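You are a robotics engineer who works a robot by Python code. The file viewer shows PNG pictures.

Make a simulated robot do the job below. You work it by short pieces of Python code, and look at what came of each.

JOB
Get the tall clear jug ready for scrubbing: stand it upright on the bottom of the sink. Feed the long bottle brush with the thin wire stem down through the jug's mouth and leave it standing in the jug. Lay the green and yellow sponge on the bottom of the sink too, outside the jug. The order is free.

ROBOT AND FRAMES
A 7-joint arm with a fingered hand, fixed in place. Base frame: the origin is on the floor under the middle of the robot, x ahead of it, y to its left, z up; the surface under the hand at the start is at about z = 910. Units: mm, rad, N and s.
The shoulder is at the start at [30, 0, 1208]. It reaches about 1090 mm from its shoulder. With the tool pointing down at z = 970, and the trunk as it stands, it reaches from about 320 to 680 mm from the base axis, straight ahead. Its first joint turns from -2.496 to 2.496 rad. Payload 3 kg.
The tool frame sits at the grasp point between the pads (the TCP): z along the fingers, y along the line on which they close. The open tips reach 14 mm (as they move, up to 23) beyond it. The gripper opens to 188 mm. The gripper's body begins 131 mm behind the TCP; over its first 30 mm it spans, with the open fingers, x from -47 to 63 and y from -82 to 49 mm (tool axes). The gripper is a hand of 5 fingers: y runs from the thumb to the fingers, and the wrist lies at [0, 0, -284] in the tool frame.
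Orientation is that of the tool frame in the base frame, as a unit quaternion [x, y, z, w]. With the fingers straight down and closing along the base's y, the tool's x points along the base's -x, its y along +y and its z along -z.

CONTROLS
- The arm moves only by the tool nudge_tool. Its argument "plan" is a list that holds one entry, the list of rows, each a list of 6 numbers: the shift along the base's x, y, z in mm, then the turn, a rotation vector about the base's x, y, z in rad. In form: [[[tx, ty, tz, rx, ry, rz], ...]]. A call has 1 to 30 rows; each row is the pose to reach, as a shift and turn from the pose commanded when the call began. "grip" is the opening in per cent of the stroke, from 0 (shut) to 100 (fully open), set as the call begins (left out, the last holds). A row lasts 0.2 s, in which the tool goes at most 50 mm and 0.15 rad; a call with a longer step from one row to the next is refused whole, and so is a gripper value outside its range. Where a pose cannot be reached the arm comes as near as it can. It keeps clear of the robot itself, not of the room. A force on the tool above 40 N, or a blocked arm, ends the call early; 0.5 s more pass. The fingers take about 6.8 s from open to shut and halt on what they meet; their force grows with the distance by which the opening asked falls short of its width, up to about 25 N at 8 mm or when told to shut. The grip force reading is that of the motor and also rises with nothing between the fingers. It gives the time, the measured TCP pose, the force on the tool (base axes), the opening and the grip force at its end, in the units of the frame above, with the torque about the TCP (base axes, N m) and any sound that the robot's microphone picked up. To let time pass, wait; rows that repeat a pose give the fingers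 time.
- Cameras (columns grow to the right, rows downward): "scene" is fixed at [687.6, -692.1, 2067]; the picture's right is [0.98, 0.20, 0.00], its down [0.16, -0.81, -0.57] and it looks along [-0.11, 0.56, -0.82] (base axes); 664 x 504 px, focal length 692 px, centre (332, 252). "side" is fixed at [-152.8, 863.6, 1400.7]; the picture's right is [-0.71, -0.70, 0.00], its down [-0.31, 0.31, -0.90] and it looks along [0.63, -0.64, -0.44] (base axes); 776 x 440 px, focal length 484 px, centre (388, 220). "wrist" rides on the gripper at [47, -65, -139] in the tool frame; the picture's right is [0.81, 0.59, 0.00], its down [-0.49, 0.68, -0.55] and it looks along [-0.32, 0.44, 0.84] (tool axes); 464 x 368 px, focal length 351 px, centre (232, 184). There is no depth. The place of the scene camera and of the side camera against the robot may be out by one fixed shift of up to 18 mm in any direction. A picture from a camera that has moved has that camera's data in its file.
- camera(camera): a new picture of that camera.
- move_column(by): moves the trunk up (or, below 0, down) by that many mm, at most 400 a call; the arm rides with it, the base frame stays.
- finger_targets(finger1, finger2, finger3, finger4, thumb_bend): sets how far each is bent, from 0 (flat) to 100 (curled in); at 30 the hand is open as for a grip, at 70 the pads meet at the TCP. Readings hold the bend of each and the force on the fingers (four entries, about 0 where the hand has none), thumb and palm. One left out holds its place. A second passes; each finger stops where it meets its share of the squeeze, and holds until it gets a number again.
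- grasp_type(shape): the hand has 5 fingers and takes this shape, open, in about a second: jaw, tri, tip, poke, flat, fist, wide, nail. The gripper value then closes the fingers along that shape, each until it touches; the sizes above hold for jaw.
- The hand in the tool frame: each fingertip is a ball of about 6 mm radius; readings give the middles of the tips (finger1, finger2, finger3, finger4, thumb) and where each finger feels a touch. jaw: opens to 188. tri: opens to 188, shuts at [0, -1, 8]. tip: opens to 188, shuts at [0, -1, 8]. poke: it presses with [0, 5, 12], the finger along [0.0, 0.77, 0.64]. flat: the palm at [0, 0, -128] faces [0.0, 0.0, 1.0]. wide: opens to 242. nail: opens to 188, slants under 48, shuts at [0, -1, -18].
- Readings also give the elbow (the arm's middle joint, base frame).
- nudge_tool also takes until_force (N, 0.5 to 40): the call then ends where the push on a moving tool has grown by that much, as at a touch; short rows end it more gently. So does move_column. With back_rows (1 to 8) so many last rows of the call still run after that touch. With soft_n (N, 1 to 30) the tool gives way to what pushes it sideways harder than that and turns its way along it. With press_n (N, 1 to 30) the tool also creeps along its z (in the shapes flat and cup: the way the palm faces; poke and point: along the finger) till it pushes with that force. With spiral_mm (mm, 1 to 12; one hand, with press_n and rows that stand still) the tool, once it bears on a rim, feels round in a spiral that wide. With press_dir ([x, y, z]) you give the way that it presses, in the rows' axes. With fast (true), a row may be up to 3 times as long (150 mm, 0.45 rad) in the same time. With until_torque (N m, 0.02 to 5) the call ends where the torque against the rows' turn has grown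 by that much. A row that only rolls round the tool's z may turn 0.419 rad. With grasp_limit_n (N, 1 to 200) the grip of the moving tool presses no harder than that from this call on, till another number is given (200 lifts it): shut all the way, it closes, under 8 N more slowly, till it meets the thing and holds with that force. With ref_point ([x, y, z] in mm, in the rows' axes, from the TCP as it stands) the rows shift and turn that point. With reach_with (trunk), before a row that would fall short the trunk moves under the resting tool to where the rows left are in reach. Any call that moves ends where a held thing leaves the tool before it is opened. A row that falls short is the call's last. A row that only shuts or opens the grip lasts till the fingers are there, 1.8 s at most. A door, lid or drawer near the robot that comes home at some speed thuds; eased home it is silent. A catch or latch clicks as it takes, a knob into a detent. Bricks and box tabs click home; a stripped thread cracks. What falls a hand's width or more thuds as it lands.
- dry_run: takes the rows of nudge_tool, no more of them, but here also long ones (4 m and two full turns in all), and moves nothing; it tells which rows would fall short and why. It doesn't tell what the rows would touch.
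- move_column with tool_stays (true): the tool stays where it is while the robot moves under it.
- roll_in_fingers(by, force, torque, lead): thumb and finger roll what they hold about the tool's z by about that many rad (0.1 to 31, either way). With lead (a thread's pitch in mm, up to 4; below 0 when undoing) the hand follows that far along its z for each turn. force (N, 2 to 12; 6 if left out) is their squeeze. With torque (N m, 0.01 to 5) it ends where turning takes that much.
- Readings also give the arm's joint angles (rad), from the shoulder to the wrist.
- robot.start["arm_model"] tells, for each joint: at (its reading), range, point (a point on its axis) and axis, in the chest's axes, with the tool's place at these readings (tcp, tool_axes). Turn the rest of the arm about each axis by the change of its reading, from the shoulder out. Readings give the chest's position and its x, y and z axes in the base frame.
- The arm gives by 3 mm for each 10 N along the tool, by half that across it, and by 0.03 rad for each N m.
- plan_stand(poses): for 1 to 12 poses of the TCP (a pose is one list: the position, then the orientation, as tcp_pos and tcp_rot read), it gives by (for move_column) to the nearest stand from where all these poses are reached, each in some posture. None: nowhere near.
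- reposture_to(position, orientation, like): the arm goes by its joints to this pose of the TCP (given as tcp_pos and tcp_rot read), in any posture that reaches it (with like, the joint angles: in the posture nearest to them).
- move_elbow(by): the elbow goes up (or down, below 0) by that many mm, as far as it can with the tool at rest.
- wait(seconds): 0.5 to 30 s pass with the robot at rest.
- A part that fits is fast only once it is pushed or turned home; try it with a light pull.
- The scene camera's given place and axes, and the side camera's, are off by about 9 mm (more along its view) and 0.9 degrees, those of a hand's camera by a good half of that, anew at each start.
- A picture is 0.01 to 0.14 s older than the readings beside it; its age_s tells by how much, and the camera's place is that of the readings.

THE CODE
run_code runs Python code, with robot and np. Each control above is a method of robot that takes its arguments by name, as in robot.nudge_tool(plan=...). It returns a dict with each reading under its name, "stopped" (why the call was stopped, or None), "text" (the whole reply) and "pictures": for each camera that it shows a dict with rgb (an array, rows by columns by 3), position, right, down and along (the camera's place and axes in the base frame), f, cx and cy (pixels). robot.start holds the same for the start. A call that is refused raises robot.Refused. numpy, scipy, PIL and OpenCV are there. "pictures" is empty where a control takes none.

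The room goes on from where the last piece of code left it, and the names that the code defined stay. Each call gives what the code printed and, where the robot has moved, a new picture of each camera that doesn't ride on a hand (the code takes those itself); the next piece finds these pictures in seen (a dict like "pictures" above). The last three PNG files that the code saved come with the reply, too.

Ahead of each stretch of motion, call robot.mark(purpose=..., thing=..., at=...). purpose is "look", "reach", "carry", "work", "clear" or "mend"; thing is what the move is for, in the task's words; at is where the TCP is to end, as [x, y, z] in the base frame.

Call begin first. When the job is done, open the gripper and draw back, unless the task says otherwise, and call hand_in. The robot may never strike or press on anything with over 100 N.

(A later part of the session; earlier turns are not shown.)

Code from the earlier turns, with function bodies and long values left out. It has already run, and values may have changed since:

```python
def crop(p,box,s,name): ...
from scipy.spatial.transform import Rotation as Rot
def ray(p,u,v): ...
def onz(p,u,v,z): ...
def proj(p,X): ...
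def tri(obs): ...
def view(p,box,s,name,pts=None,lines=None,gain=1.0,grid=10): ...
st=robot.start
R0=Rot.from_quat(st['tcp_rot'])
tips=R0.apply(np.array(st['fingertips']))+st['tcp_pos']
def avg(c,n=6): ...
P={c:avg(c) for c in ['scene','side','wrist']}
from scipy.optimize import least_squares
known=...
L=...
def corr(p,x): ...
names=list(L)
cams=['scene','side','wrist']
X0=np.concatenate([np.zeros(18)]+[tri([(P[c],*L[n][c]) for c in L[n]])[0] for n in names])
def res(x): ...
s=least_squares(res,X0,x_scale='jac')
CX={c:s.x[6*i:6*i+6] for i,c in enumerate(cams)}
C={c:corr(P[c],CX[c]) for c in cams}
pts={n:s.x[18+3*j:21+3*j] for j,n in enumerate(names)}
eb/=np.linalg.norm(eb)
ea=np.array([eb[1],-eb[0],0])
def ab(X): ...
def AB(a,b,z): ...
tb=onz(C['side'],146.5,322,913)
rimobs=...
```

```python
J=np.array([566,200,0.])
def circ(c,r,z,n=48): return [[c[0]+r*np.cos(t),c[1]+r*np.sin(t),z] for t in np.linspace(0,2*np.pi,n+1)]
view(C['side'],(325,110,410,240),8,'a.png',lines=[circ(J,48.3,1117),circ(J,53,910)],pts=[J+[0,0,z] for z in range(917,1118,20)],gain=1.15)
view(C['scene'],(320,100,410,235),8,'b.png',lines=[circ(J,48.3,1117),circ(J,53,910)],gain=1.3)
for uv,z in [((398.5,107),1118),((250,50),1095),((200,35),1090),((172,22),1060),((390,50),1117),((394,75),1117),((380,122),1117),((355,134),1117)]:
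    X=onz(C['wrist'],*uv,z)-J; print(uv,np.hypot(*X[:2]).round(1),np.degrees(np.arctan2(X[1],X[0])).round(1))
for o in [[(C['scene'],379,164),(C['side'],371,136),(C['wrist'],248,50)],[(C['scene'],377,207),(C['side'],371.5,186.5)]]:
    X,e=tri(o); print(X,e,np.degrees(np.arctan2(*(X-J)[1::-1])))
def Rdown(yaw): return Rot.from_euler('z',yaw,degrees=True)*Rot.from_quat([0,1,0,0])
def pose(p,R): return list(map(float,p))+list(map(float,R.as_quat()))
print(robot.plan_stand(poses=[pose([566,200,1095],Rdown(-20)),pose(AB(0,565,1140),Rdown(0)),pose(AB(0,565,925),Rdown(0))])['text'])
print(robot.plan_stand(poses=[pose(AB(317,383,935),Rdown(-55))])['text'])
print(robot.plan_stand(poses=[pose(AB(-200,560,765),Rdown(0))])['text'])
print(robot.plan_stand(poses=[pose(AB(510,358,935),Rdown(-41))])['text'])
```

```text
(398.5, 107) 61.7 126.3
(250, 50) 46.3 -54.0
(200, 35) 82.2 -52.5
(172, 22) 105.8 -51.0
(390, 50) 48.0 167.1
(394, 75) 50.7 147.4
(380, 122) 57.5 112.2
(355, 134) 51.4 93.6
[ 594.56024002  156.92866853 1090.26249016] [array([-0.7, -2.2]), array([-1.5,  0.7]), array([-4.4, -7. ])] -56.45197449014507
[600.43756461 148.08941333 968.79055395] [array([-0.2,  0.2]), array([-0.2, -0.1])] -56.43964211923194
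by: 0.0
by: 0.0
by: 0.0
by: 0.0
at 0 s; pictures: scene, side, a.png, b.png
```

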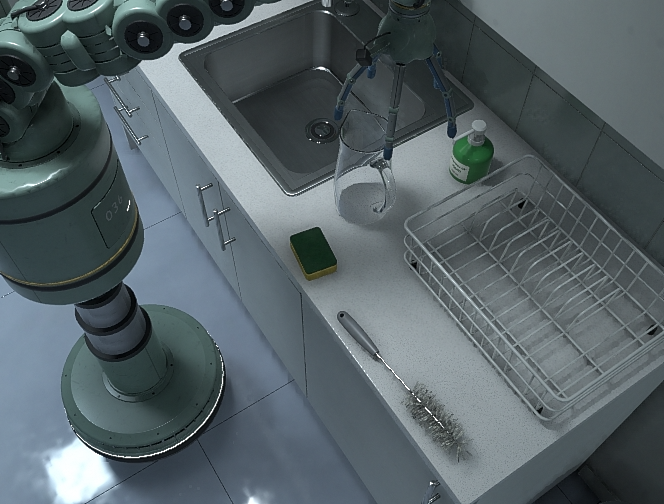

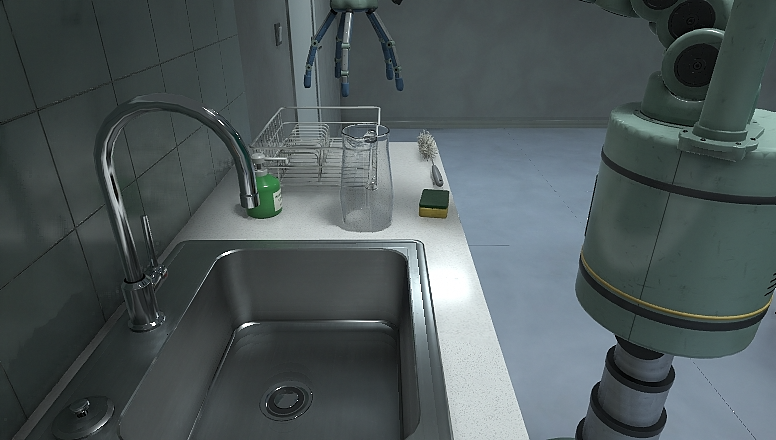

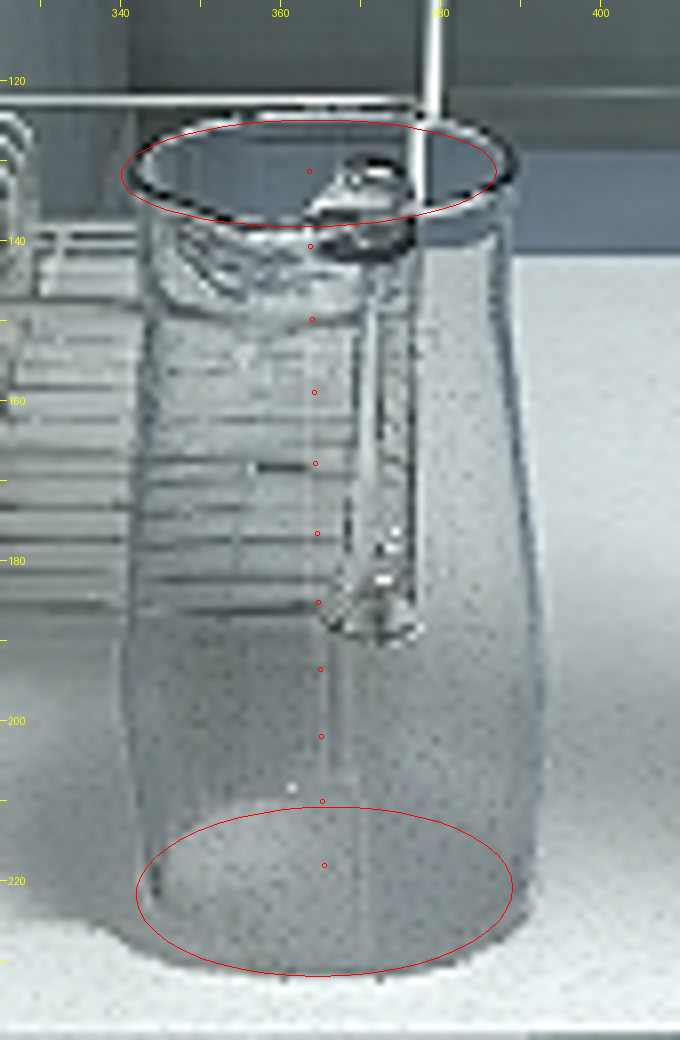

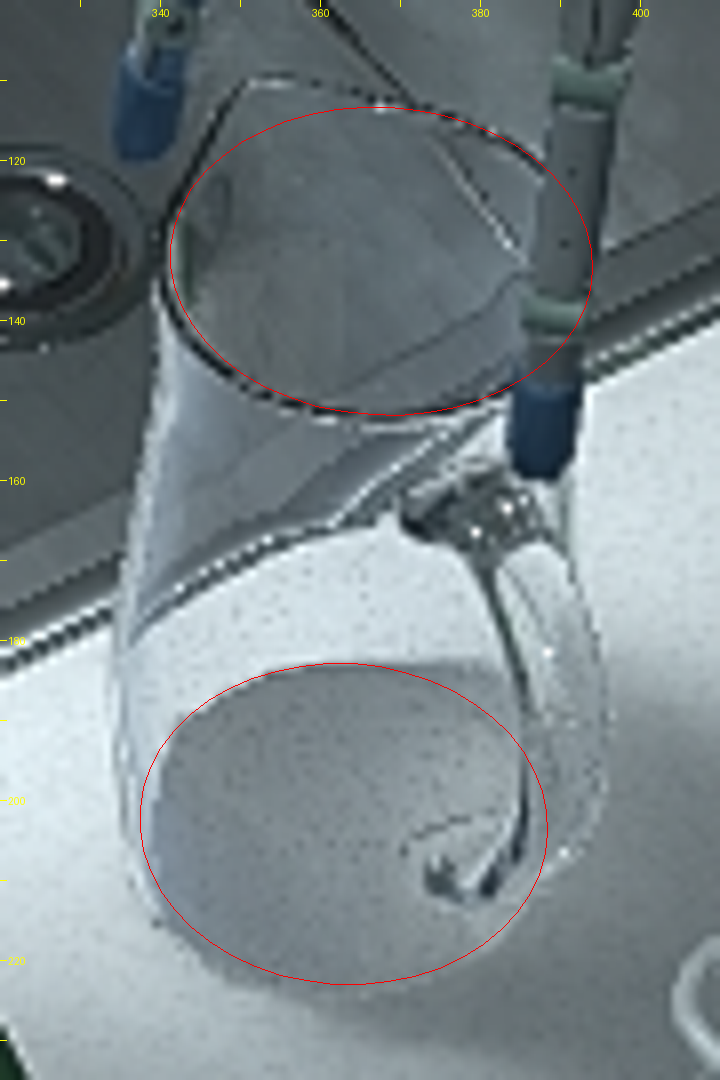

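```python
from scipy.spatial.transform import Slerp
from scipy.ndimage import gaussian_filter1d
cmd={'p':np.array(st['tcp_pos']),'R':Rot.from_quat(st['tcp_rot'])}
def rows_for(wps,step=35,astep=0.11,blend=20,start=None,ease=True):
    p0,R0=(cmd['p'],cmd['R']) if start is None else start
    ps=[np.array(p0,float)]+[np.array(w[0],float) for w in wps]; Rs=[R0]+[w[1] for w in wps]
    d=[max(np.linalg.norm(ps[i+1]-ps[i])/step,(Rs[i+1]*Rs[i].inv()).magnitude()/astep,1e-3) for i in range(len(wps))]
    T=np.r_[0,np.cumsum(d)]; N=600; t=np.linspace(0,T[-1],N)
    Pp=np.stack([np.interp(t,T,[p[k] for p in ps]) for k in range(3)],1)
    Q=Slerp(T,Rot.concatenate(Rs))(np.clip(t,0,T[-1])).as_quat()
    for i in range(1,N):
        if Q[i]@Q[i-1]<0: Q[i]*=-1
    A=np.c_[Pp,Q]
    if len(wps)>1 and blend:
        sg=blend/step/T[-1]*N
        E=np.r_[2*A[0]-A[:0:-1],A,2*A[-1]-A[-2::-1]]; A=gaussian_filter1d(E,sg,axis=0)[N-1:2*N-1]
    n=int(np.ceil(T[-1]+(1.8 if ease else 0))); w=np.ones(n)
    if ease and n>=3:
        w[0]=w[-1]=0.35
        if n>=5: w[1]=w[-2]=0.75
    u=np.cumsum(w)/w.sum()*(N-1)
    B=np.stack([np.interp(u,np.arange(N),A[:,k]) for k in range(7)],1)
    return [list(map(float,np.r_[b[:3]-cmd['p'],(Rot.from_quat(b[3:])*cmd['R'].inv()).as_rotvec()])) for b in B]
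def go(wps,step=35,astep=0.11,blend=20,ease=True,hold=0,quiet=False,**kw):
    rows=rows_for(wps,step,astep,blend,ease=ease); rows+= [rows[-1]]*hold
    r=robot.nudge_tool(plan=[rows],**kw)
    if r['stopped'] or np.linalg.norm(np.array(r['tcp_pos'])-wps[-1][0])>6:
        cmd['p']=np.array(r['tcp_pos']);cmd['R']=Rot.from_quat(r['tcp_rot'])
    else: cmd['p']=np.array(wps[-1][0],float);cmd['R']=wps[-1][1]
    if not quiet: print(r['text'])
    global last; last=r
    return r
def grip(g,n=1,**kw):
    global last
    last=robot.nudge_tool(plan=[[[0]*6]*n],grip=g,**kw); print(last['text']); return last
def dry(wps):
    rows=[list(map(float,np.r_[np.array(p)-cmd['p'],(R*cmd['R'].inv()).as_rotvec()])) for p,R in wps]
    r=robot.dry_run(plan=[rows]); print(r['text']); return r
def cam(c,n=3):
    p=avg(c,n)
    if c!='wrist': return corr(p,CX[c])
    Rt=Rot.from_quat(last['tcp_rot'])*R0.inv()
    return corr(p,np.r_[Rt.apply(CX[c][:3]),Rt.apply(CX[c][3:])])
last=st
dry([([565,199,1160],Rdown(-10)),([565,199,1103],Rdown(-10)),([565,199,1150],Rdown(-10)),(AB(0,565,1150),Rdown(30)),(AB(0,565,930),Rdown(30))])
def Rup(phi,pitch=0):
    # tool x up, tool z level toward azimuth phi, pitched down by pitch
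    z=np.array([np.cos(np.radians(phi)),np.sin(np.radians(phi)),0]); x=np.array([0,0,1.]); y=np.cross(z,x)
    return Rot.from_rotvec(-y*np.radians(pitch))*Rot.from_matrix(np.c_[x,y,z])
print(Rup(100,18).as_matrix().round(2))
for phi in [135,110,90,70]:
    print(phi)
    dry([(AB(510,358,1050),Rdown(-42)),(AB(510,358,935),Rdown(-42)),(AB(510,358,1100),Rdown(-42)),(AB(300,450,1270),Rup(phi,30)),(AB(0,565,1270),Rup(phi)),(AB(0,565,1150),Rup(phi)),(AB(0,565,1030),Rup(phi))])
```

```text
every row is in reach
fingertips at the last pose, as now bent (base frame): [[336.0, 323.0, 922.0], [311.0, 438.0, 922.0], [413.0, 497.0, 922.0], [500.0, 418.0, 922.0], [452.0, 311.0, 922.0]]
[[-0.05  0.98 -0.17]
 [ 0.3   0.17  0.94]
 [ 0.95 -0.   -0.31]]
135
would fall short: row 4, 5, 6, 7 (row 4: joint 6 at its end (1 is at the shoulder); short by 214.0 mm and 0.803 rad; the last pose is in reach with the trunk moved by -250.0 mm; with reach_with the robot looks for a place from which the rows are in reach)
fingertips at the last pose, as now bent (base frame): [[375.0, 381.0, 1125.0], [454.0, 460.0, 1089.0], [454.0, 461.0, 971.0], [375.0, 381.0, 935.0], [326.0, 333.0, 1030.0]]
110
would fall short: row 4, 5 (row 4: joint 6 at its end (1 is at the shoulder); short by 177.0 mm and 0.733 rad; another posture of the arm reaches the last pose; with reach_with the robot looks for a place from which the rows are in reach)
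fingertips at the last pose, as now bent (base frame): [[370.0, 394.0, 1125.0], [476.0, 433.0, 1089.0], [476.0, 433.0, 971.0], [371.0, 395.0, 935.0], [306.0, 371.0, 1030.0]]
90
every row is in reach
fingertips at the last pose, as now bent (base frame): [[371.0, 406.0, 1125.0], [483.0, 406.0, 1089.0], [483.0, 406.0, 971.0], [372.0, 406.0, 935.0], [302.0, 406.0, 1030.0]]
70
would fall short: row 5, 6 (row 5: joint 3, 4 at its end (1 is at the shoulder); short by 81.0 mm and 0.14 rad; another posture of the arm reaches the last pose; with reach_with the robot looks for a place from which the rows are in reach)
fingertips at the last pose, as now bent (base frame): [[376.0, 416.0, 1125.0], [481.0, 377.0, 1089.0], [481.0, 377.0, 971.0], [376.0, 416.0, 935.0], [311.0, 439.0, 1030.0]]
at 0 s; pictures: scene, side
```

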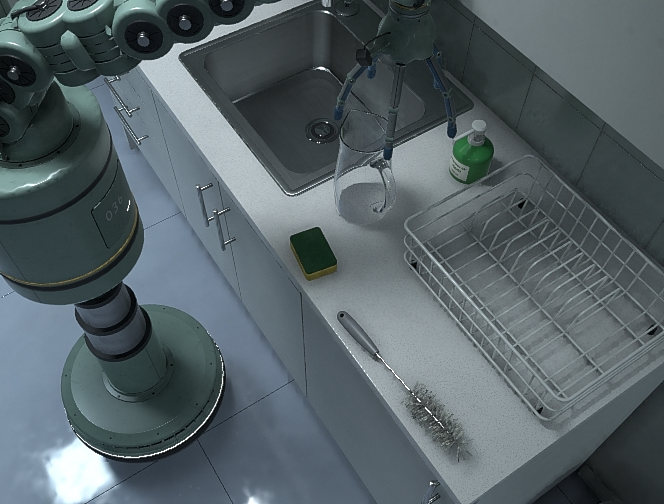

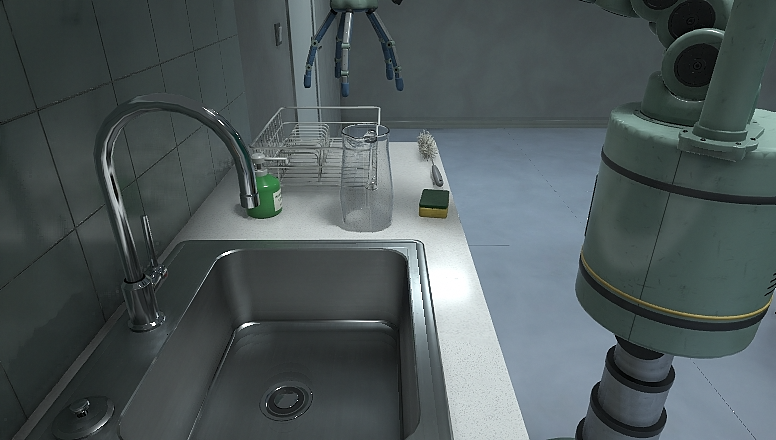

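```python
robot.mark(purpose='reach',thing='tall clear jug',at=[565,199.5,1103])
r=go([([565,199.5,1160],Rdown(-10)),([565,199.5,1103],Rdown(-10))],step=28,blend=15,grip=80)
W=cam('wrist'); J=np.array([565,199.5,0.])
view(W,(0,0,464,368),2.5,'c.png',lines=[circ(J,48.3,1117),circ(J,53,910)],gain=1.6,grid=20)
view(cam('side'),(290,40,440,240),5,'a.png',gain=1.2)
view(cam('scene'),(290,40,440,240),5,'b.png',gain=1.3)
```

```text
clock: 1.9
tcp_pos: [565.1, 199.0, 1102.9]
tcp_rot: [0.085, 0.996, 0.0, 0.0]
ft_force: [-0.5, -0.3, -0.4]
ft_torque: [-0.02, -0.02, 0.01]
gripper_width: 147.3
gripper_force: 0.1
shape: jaw
bend: [38.0, 38.0, 38.0, 38.0, 39.0]
finger forces: [0.0, 0.0, 0.0, 0.0, 0.1, 0.0]
fingertips: [[76.7, -24.3, 7.4], [48.0, 65.2, 8.7], [-49.1, 64.6, 7.7], [-77.6, -24.9, 8.4], [-0.2, -81.5, 7.7]]
joint angles: [-0.176, 0.337, -0.134, 0.209, 0.15, 0.426, -1.037]
elbow: [394.5, 135.4, 1515.4]
joints allow a turn about the tool's z of: [4.014, -1.92]
trunk travel left (down, up): [-317.0, 173.0]
chest position: [0.3, 0.8, 1294.2]
chest axes: [[1.0, 0.0, 0.0], [0.0, 1.0, 0.0], [0.0, 0.0, 1.0]]
at 2 s; pictures: scene, side, c.png, a.png, b.png
```

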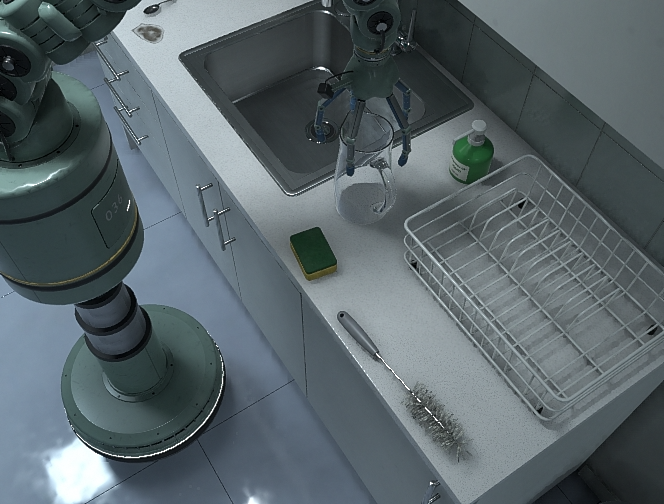

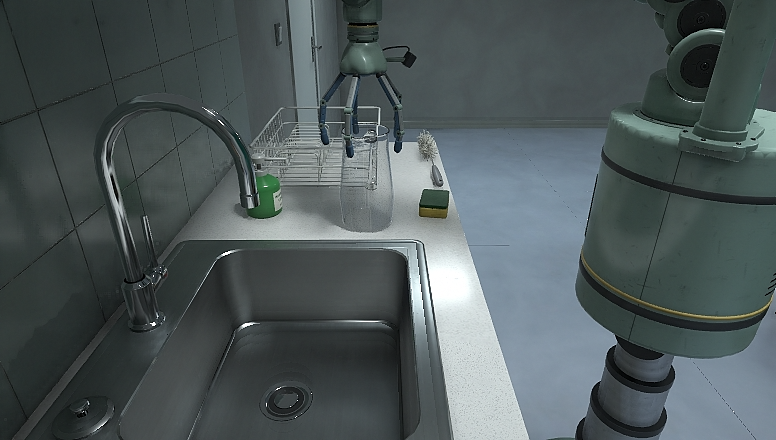

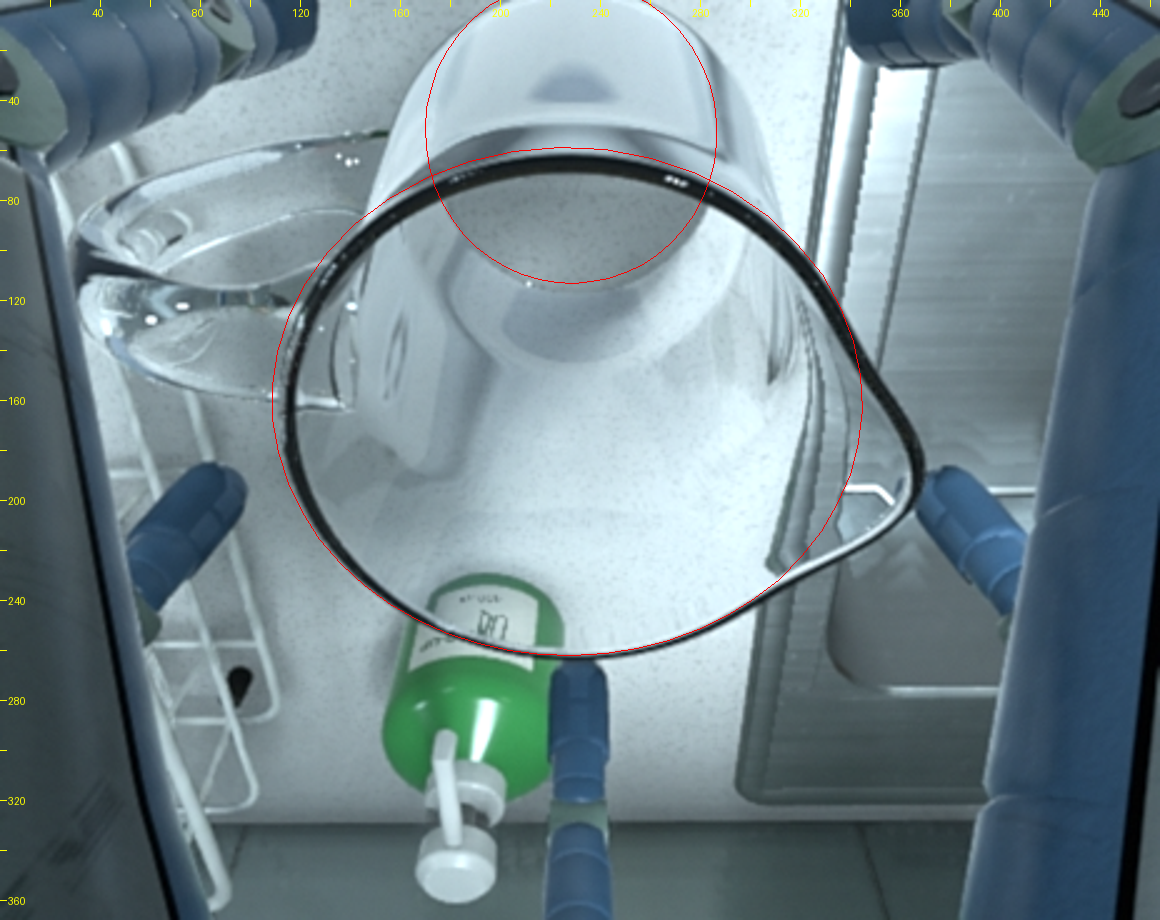

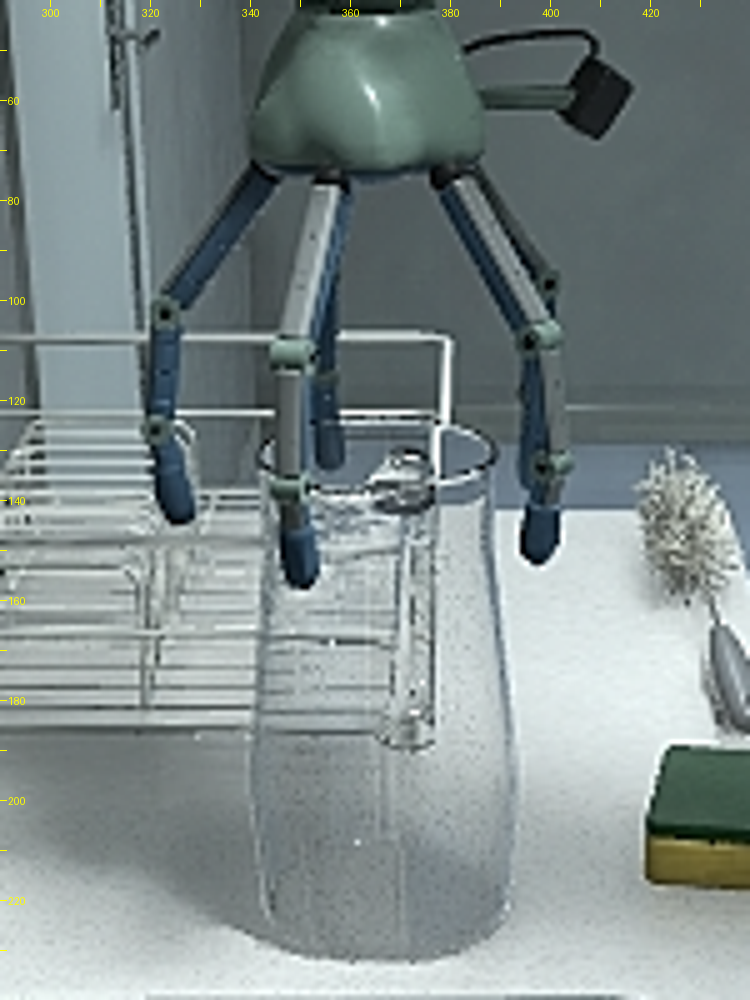

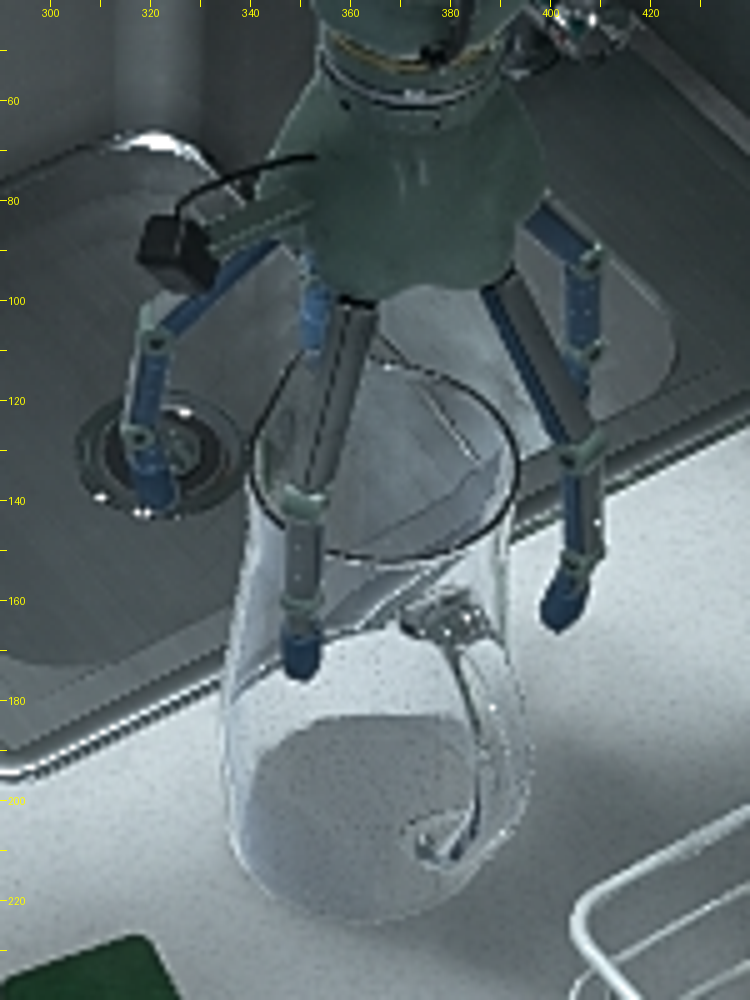

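```python
robot.mark(purpose='reach',thing='tall clear jug',at=[565.5,200.5,1096])
r=go([([565.5,200.5,1096],Rdown(-10))],step=10,ease=False,hold=9,grip=0)
W=cam('wrist')
view(W,(0,0,464,368),2,'c.png',gain=1.6,grid=20)
view(cam('side'),(290,40,440,240),4,'a.png',gain=1.2)
```

```text
clock: 4.4
tcp_pos: [567.2, 199.8, 1094.8]
tcp_rot: [0.085, 0.996, 0.0, 0.0]
ft_force: [-0.6, 0.8, -0.2]
mean force: [0.13, -0.03, -0.11]
ft_torque: [-0.03, -0.02, -0.01]
gripper_width: 94.4
gripper_force: 25.2
shape: jaw
bend: [50.0, 50.0, 52.0, 51.0, 49.0]
finger forces: [8.5, 8.1, 8.0, 8.4, 8.6, 0.0]
fingertips: [[49.9, -16.0, 8.1], [30.5, 42.0, 7.0], [-28.2, 38.7, 8.0], [-49.3, -16.5, 8.0], [-0.1, -56.3, 7.7]]
touch: [[47.5, -16.0, 6.4], [29.0, 38.9, 6.2], [-26.6, 36.1, 8.0], [-46.2, -14.2, 7.2], [-1.6, -52.1, 7.1]]
joint angles: [-0.176, 0.342, -0.136, 0.209, 0.148, 0.422, -1.035]
elbow: [397.7, 138.0, 1508.5]
joints allow a turn about the tool's z of: [4.014, -1.92]
trunk travel left (down, up): [-317.0, 173.0]
chest position: [0.3, 0.9, 1294.2]
chest axes: [[1.0, 0.0, 0.0], [0.0, 1.0, 0.0], [0.0, 0.0, 1.0]]
at 4 s; pictures: scene, side, c.png, a.png
```

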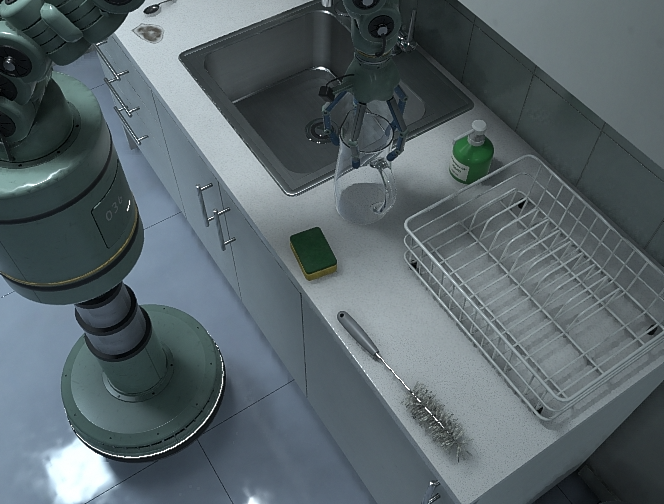

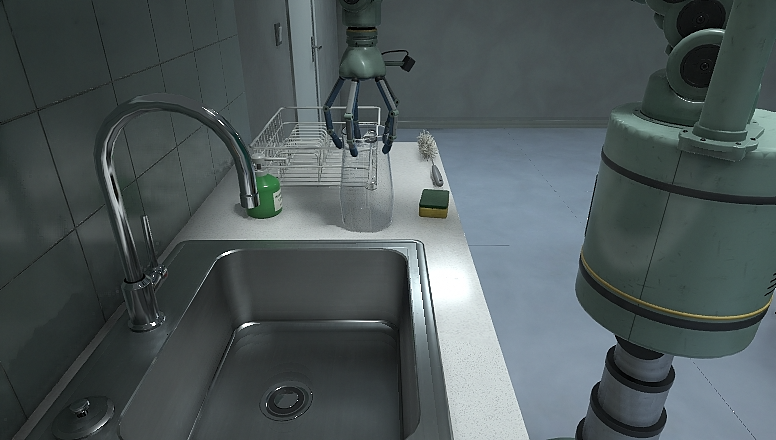

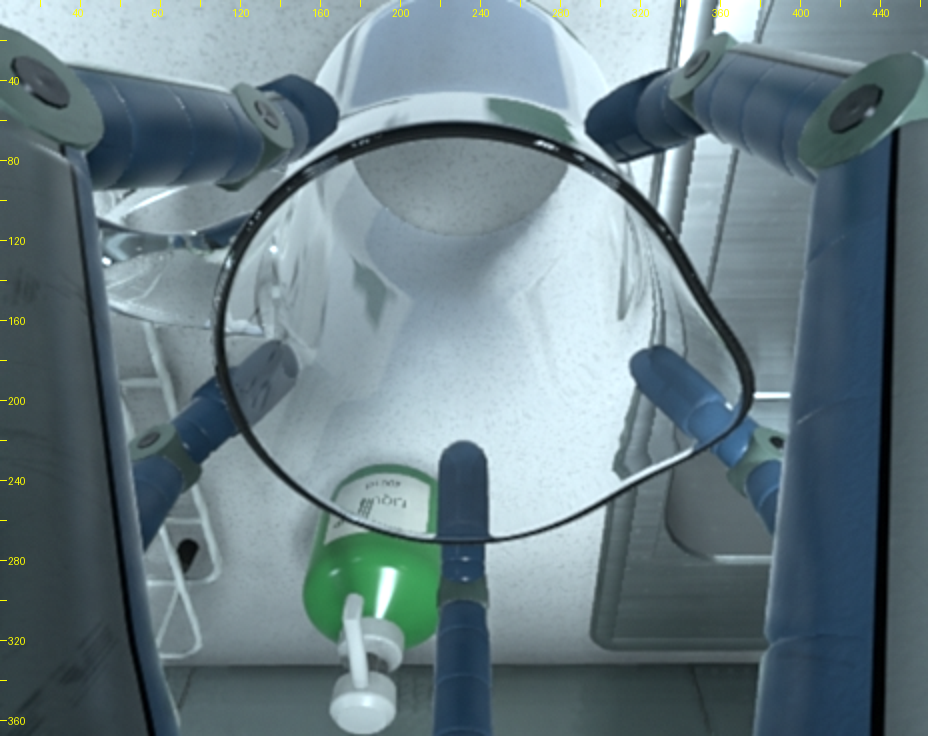

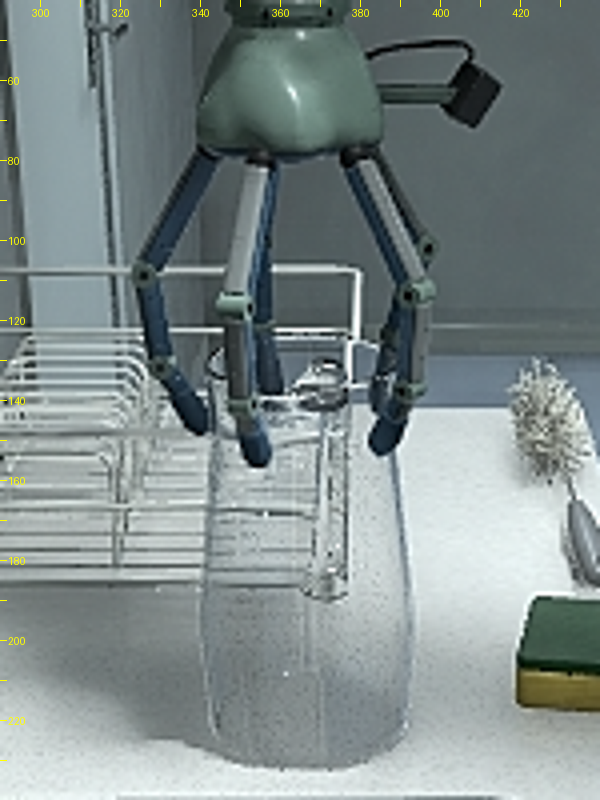

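```python
JS=AB(0,565,0)
robot.mark(purpose='carry',thing='tall clear jug',at=list(map(float,JS+[0,0,928])))
r=go([([565.5,200.5,1146],Rdown(-10))],step=20)
W=cam('wrist')
view(W,(0,0,464,368),2,'c.png',gain=1.6,grid=20)
view(cam('side'),(290,20,440,240),4,'a.png',gain=1.2)
```

```text
clock: 6.0
tcp_pos: [567.1, 201.1, 1147.4]
tcp_rot: [0.085, 0.996, 0.001, -0.001]
ft_force: [-0.2, 0.0, -8.8]
ft_torque: [0.1, 0.05, 0.02]
gripper_width: 91.6
gripper_force: 24.9
shape: jaw
bend: [51.0, 53.0, 53.0, 50.0, 49.0]
finger forces: [22.1, 19.7, 22.1, 25.6, 25.5, 0.0]
fingertips: [[48.3, -16.0, 6.8], [26.6, 37.8, 7.1], [-27.8, 37.8, 7.0], [-50.3, -16.0, 8.2], [0.4, -55.3, 7.3]]
touch: [[45.3, -15.1, 6.7], [25.9, 35.2, 7.1], [-26.5, 36.1, 6.3], [-47.3, -15.5, 6.7], [0.7, -51.7, 6.8]]
joint angles: [-0.176, 0.325, -0.127, 0.183, 0.148, 0.473, -1.033]
elbow: [388.1, 131.2, 1537.2]
joints allow a turn about the tool's z of: [4.014, -1.92]
trunk travel left (down, up): [-317.0, 173.0]
chest position: [0.5, 0.9, 1294.2]
chest axes: [[1.0, 0.0, -0.0002], [0.0, 1.0, -0.0001], [0.0002, 0.0001, 1.0]]
at 6 s; pictures: scene, side, c.png, a.png
```

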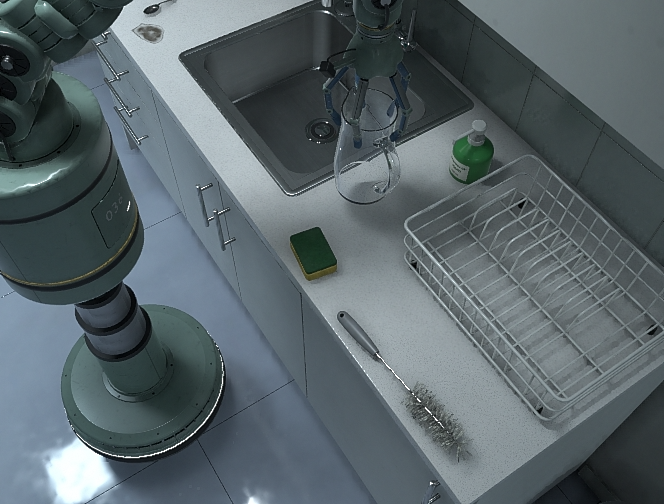

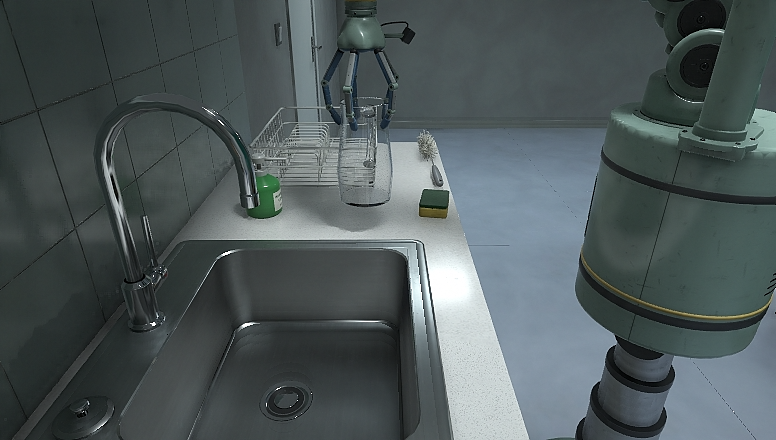

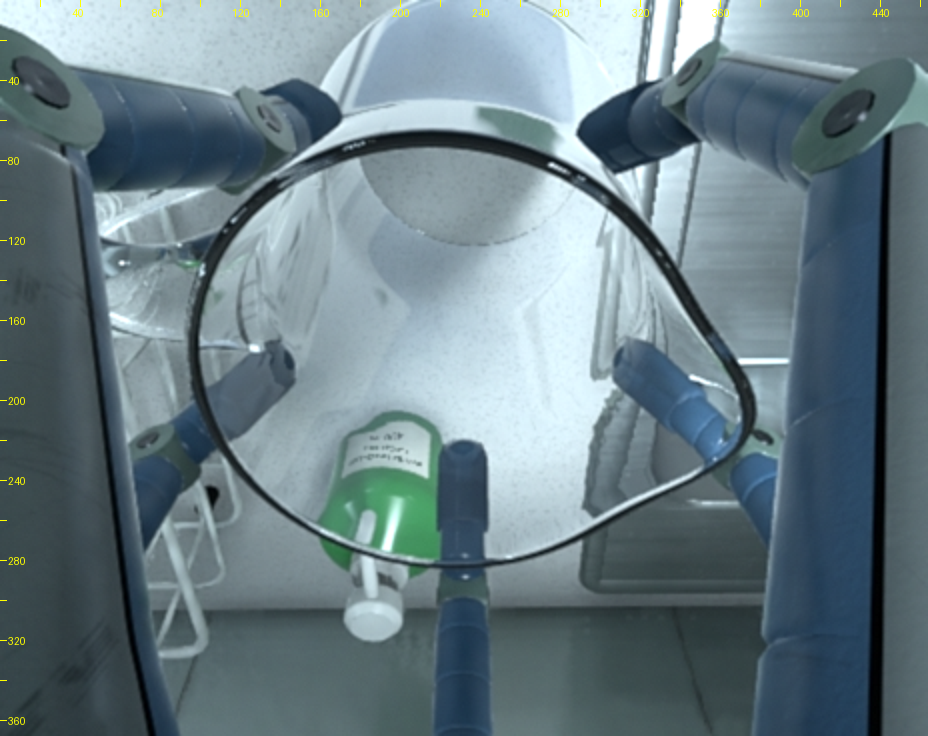

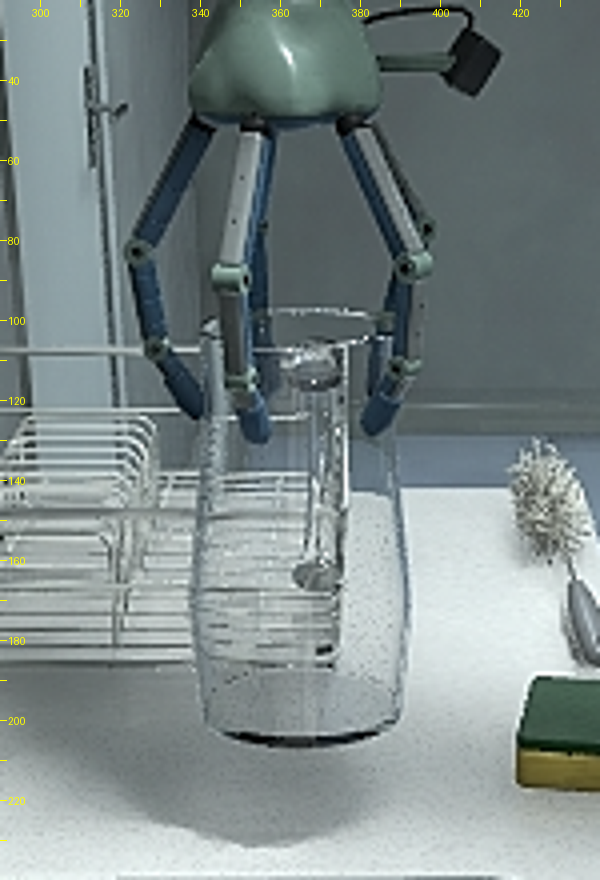

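```python
r=go([(JS+[0,0,1146],Rdown(30)),(JS+[0,0,948],Rdown(30))],step=30,astep=0.09,blend=20)
W=cam('wrist')
view(W,(0,0,464,368),2,'c.png',gain=1.6,grid=20)
view(cam('side'),(220,100,450,420),3,'a.png',gain=1.4,lines=[circ(JS,54,742)])
```

```text
clock: 9.9
tcp_pos: [402.7, 398.3, 947.3]
tcp_rot: [-0.258, 0.966, 0.001, -0.003]
ft_force: [0.5, 0.0, -9.0]
ft_torque: [0.04, 0.1, 0.02]
gripper_width: 91.6
gripper_force: 24.5
shape: jaw
bend: [51.0, 53.0, 53.0, 50.0, 49.0]
finger forces: [21.2, 17.0, 22.5, 25.1, 25.4, 0.0]
fingertips: [[48.3, -16.0, 6.8], [28.1, 37.8, 7.0], [-27.8, 37.8, 7.0], [-50.3, -16.0, 8.2], [0.4, -55.3, 7.3]]
touch: [[45.7, -14.8, 7.0], [25.8, 35.7, 6.9], [-25.2, 35.8, 6.7], [-46.4, -15.8, 6.8], [0.1, -52.3, 6.7]]
joint angles: [-0.426, 0.41, -0.311, 0.239, 0.255, 0.304, -1.23]
elbow: [314.1, 291.3, 1408.6]
joints allow a turn about the tool's z of: [4.189, -1.92]
trunk travel left (down, up): [-317.0, 173.0]
chest position: [0.5, 1.0, 1294.2]
chest axes: [[1.0, 0.0, -0.0002], [0.0, 1.0, -0.0002], [0.0002, 0.0002, 1.0]]
at 10 s; pictures: scene, side, c.png, a.png
```

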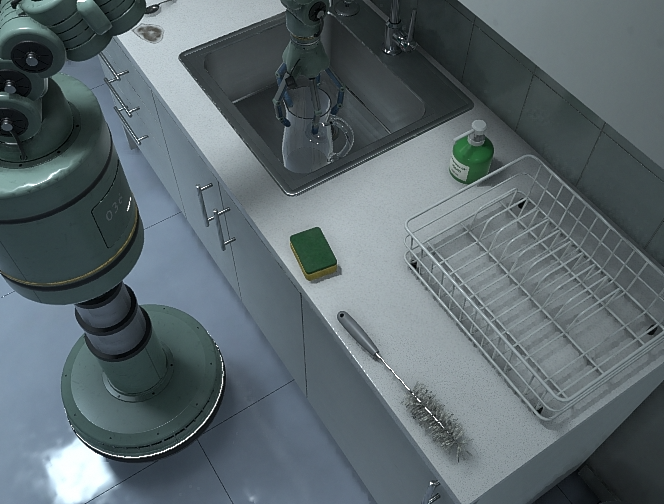

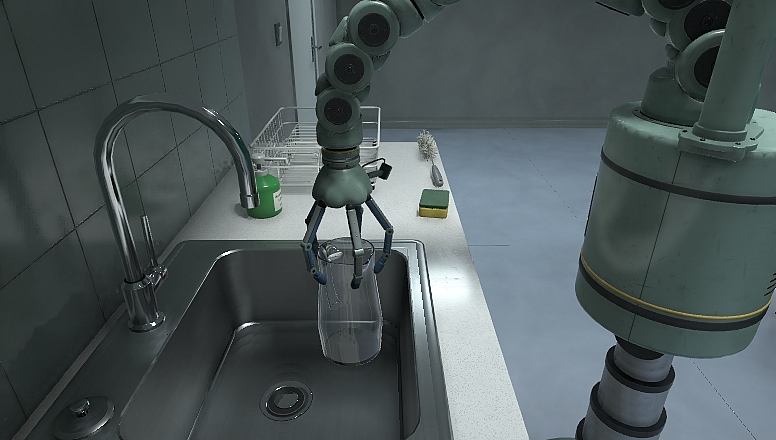

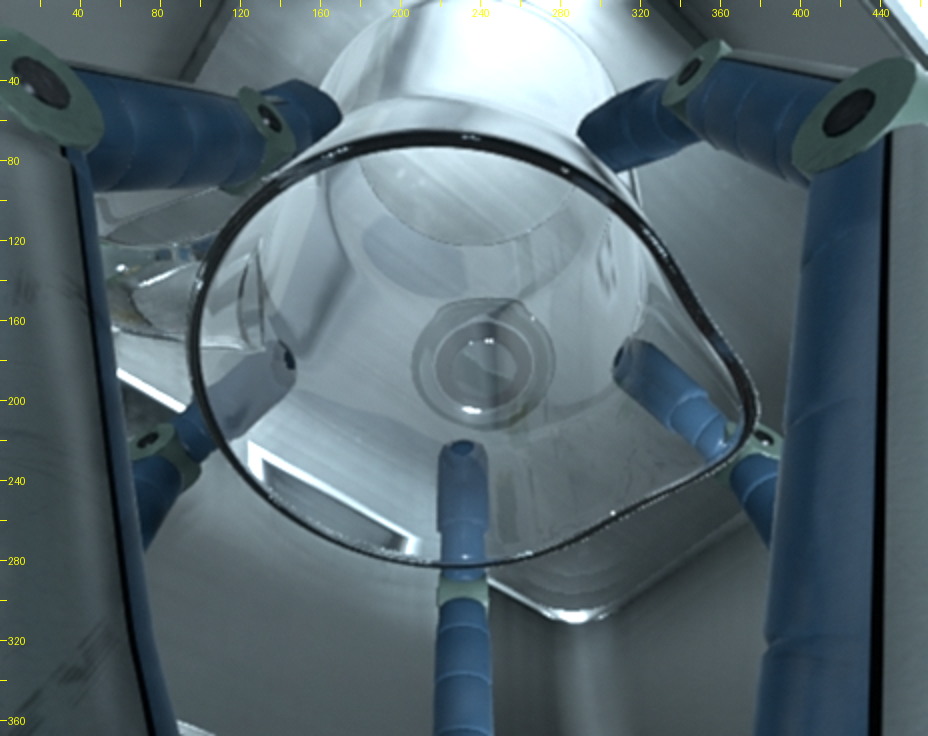

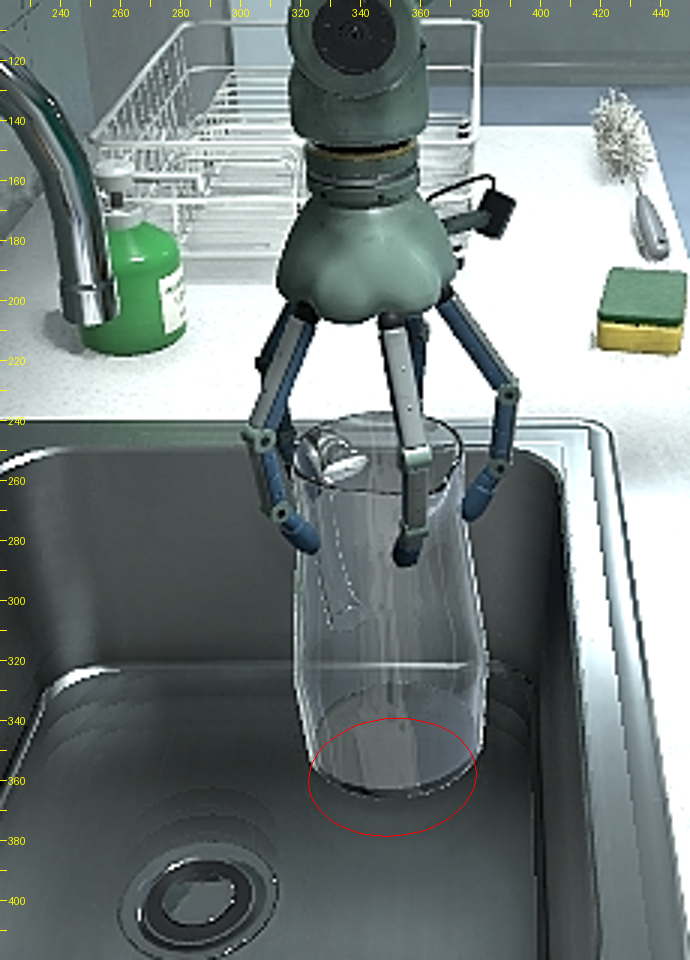

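```python
r=go([(JS+[0,0,908],Rdown(30))],step=3,ease=False,until_force=7)
view(cam('side'),(220,100,450,420),3,'a.png',gain=1.4,lines=[circ(JS,54,742)])
```

```text
clock: 12.9
tcp_pos: [402.6, 398.4, 920.1]
tcp_rot: [-0.258, 0.966, 0.0, -0.001]
ft_force: [-0.9, 0.6, -6.1]
ft_torque: [0.0, 0.03, -0.01]
gripper_width: 91.9
gripper_force: 24.6
shape: jaw
bend: [51.0, 53.0, 53.0, 50.0, 49.0]
finger forces: [20.7, 14.5, 22.3, 25.3, 25.5, 0.1]
fingertips: [[49.1, -15.4, 6.5], [28.1, 37.8, 7.0], [-27.8, 37.8, 7.0], [-50.0, -16.2, 7.0], [0.4, -55.3, 7.3]]
touch: [[46.4, -14.7, 6.8], [25.9, 36.3, 6.8], [-25.7, 36.7, 6.8], [-47.1, -15.5, 5.6], [-0.6, -52.1, 6.6]]
joint angles: [-0.419, 0.435, -0.314, 0.234, 0.208, 0.29, -1.197]
elbow: [316.7, 288.1, 1388.9]
joints allow a turn about the tool's z of: [4.189, -1.92]
trunk travel left (down, up): [-317.0, 173.0]
chest position: [0.6, 1.0, 1294.1]
chest axes: [[1.0, 0.0, -0.0002], [0.0, 1.0, -0.0002], [0.0002, 0.0002, 1.0]]
stopped in row 12: the force on the tool changed by as much as was asked; the commanded pose now lies on the row's line, as far along as the tool got
at 13 s; pictures: scene, side, a.png
```

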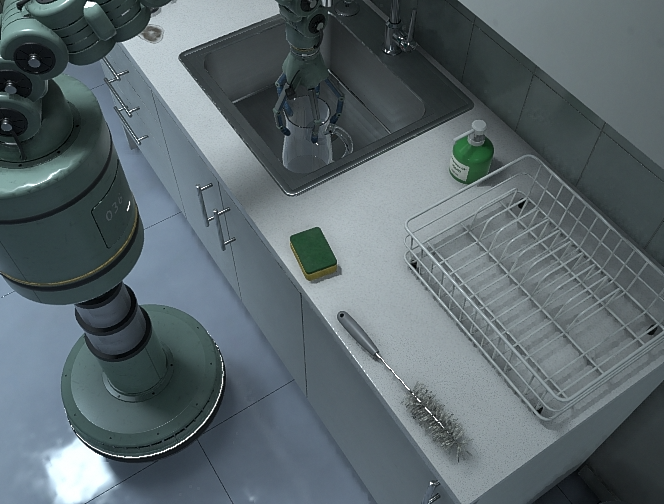

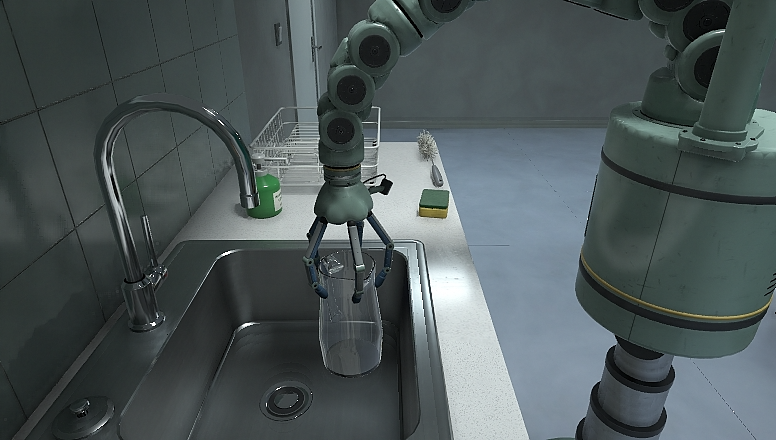

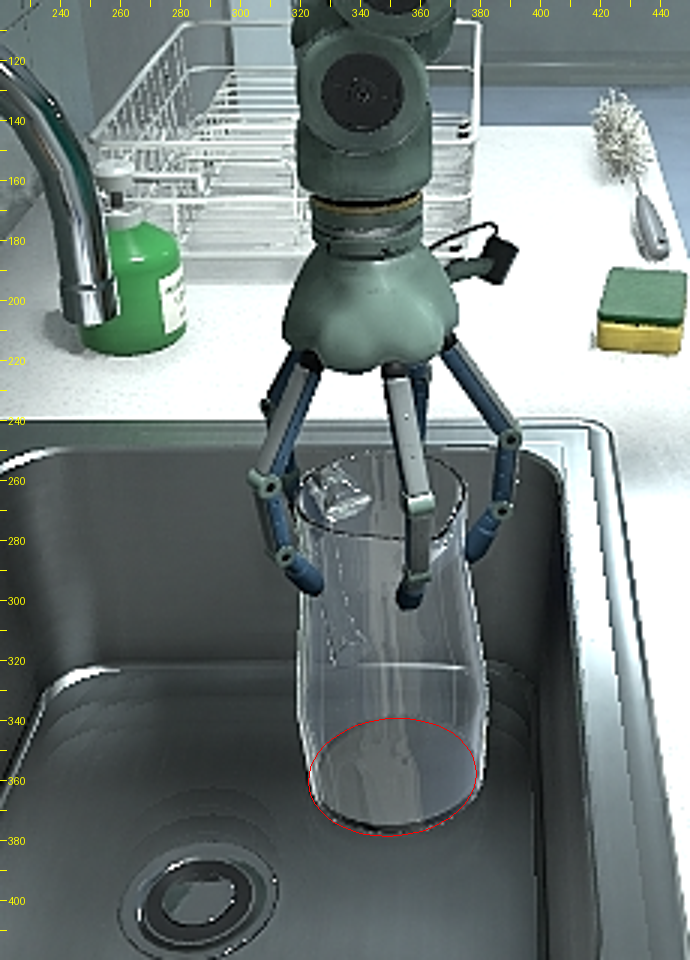

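```python
cmd['p']=JS+[0,0,920.1]; cmd['R']=Rdown(30)
r=go([(JS+[0,0,917.8],Rdown(30))],step=1.2,ease=False)
if r['ft_force'][2]>-3.5:
    robot.mark(purpose='clear',thing='tall clear jug',at=list(map(float,JS+[0,0,1000])))
    grip(78)
view(cam('side'),(220,100,450,420),3,'a.png',gain=1.4,lines=[circ(JS,54,742)])
W=cam('wrist')
view(W,(0,0,464,368),2,'c.png',gain=1.6,grid=20,lines=[circ(JS,48,944)])
```

```text
clock: 13.8
tcp_pos: [402.7, 397.9, 919.7]
tcp_rot: [-0.258, 0.966, 0.001, 0.0]
ft_force: [-1.4, -0.4, -0.3]
ft_torque: [-0.01, -0.08, 0.0]
gripper_width: 91.8
gripper_force: 25.2
shape: jaw
bend: [51.0, 53.0, 53.0, 51.0, 49.0]
finger forces: [20.7, 14.6, 22.3, 25.0, 25.2, 0.1]
fingertips: [[49.1, -15.4, 6.5], [28.1, 37.8, 7.0], [-27.8, 37.8, 7.0], [-50.0, -16.2, 7.0], [0.4, -55.3, 7.3]]
touch: [[46.7, -15.3, 7.3], [26.5, 36.1, 6.8], [-25.6, 35.6, 6.6], [-47.1, -15.8, 6.7], [-0.1, -52.2, 7.3]]
joint angles: [-0.417, 0.435, -0.314, 0.234, 0.208, 0.288, -1.197]
elbow: [316.7, 288.1, 1388.9]
joints allow a turn about the tool's z of: [4.189, -1.92]
trunk travel left (down, up): [-317.0, 173.0]
chest position: [0.3, 0.9, 1294.2]
chest axes: [[1.0, 0.0, 0.0], [0.0, 1.0, -0.0001], [0.0, 0.0001, 1.0]]
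clock: 16.2
tcp_pos: [402.7, 397.9, 920.0]
tcp_rot: [-0.258, 0.966, 0.0, -0.001]
ft_force: [-0.8, 0.4, 0.7]
mean force: [-0.36, 0.11, -1.02]
ft_torque: [0.01, 0.03, 0.0]
gripper_width: 146.5
gripper_force: 0.0
shape: jaw
bend: [39.0, 39.0, 39.0, 39.0, 39.0]
finger forces: [0.1, 0.0, 0.1, 0.1, 0.0, 0.1]
fingertips: [[75.6, -24.9, 7.9], [47.0, 63.9, 7.6], [-46.5, 63.6, 7.9], [-76.4, -24.9, 8.4], [0.5, -80.4, 6.7]]
joint angles: [-0.417, 0.435, -0.316, 0.234, 0.209, 0.288, -1.199]
elbow: [315.5, 290.6, 1387.8]
joints allow a turn about the tool's z of: [4.189, -1.92]
trunk travel left (down, up): [-317.0, 173.0]
chest position: [0.3, 0.8, 1294.2]
chest axes: [[1.0, 0.0, 0.0], [0.0, 1.0, 0.0], [0.0, 0.0, 1.0]]
at 16 s; pictures: scene, side, a.png, c.png
```

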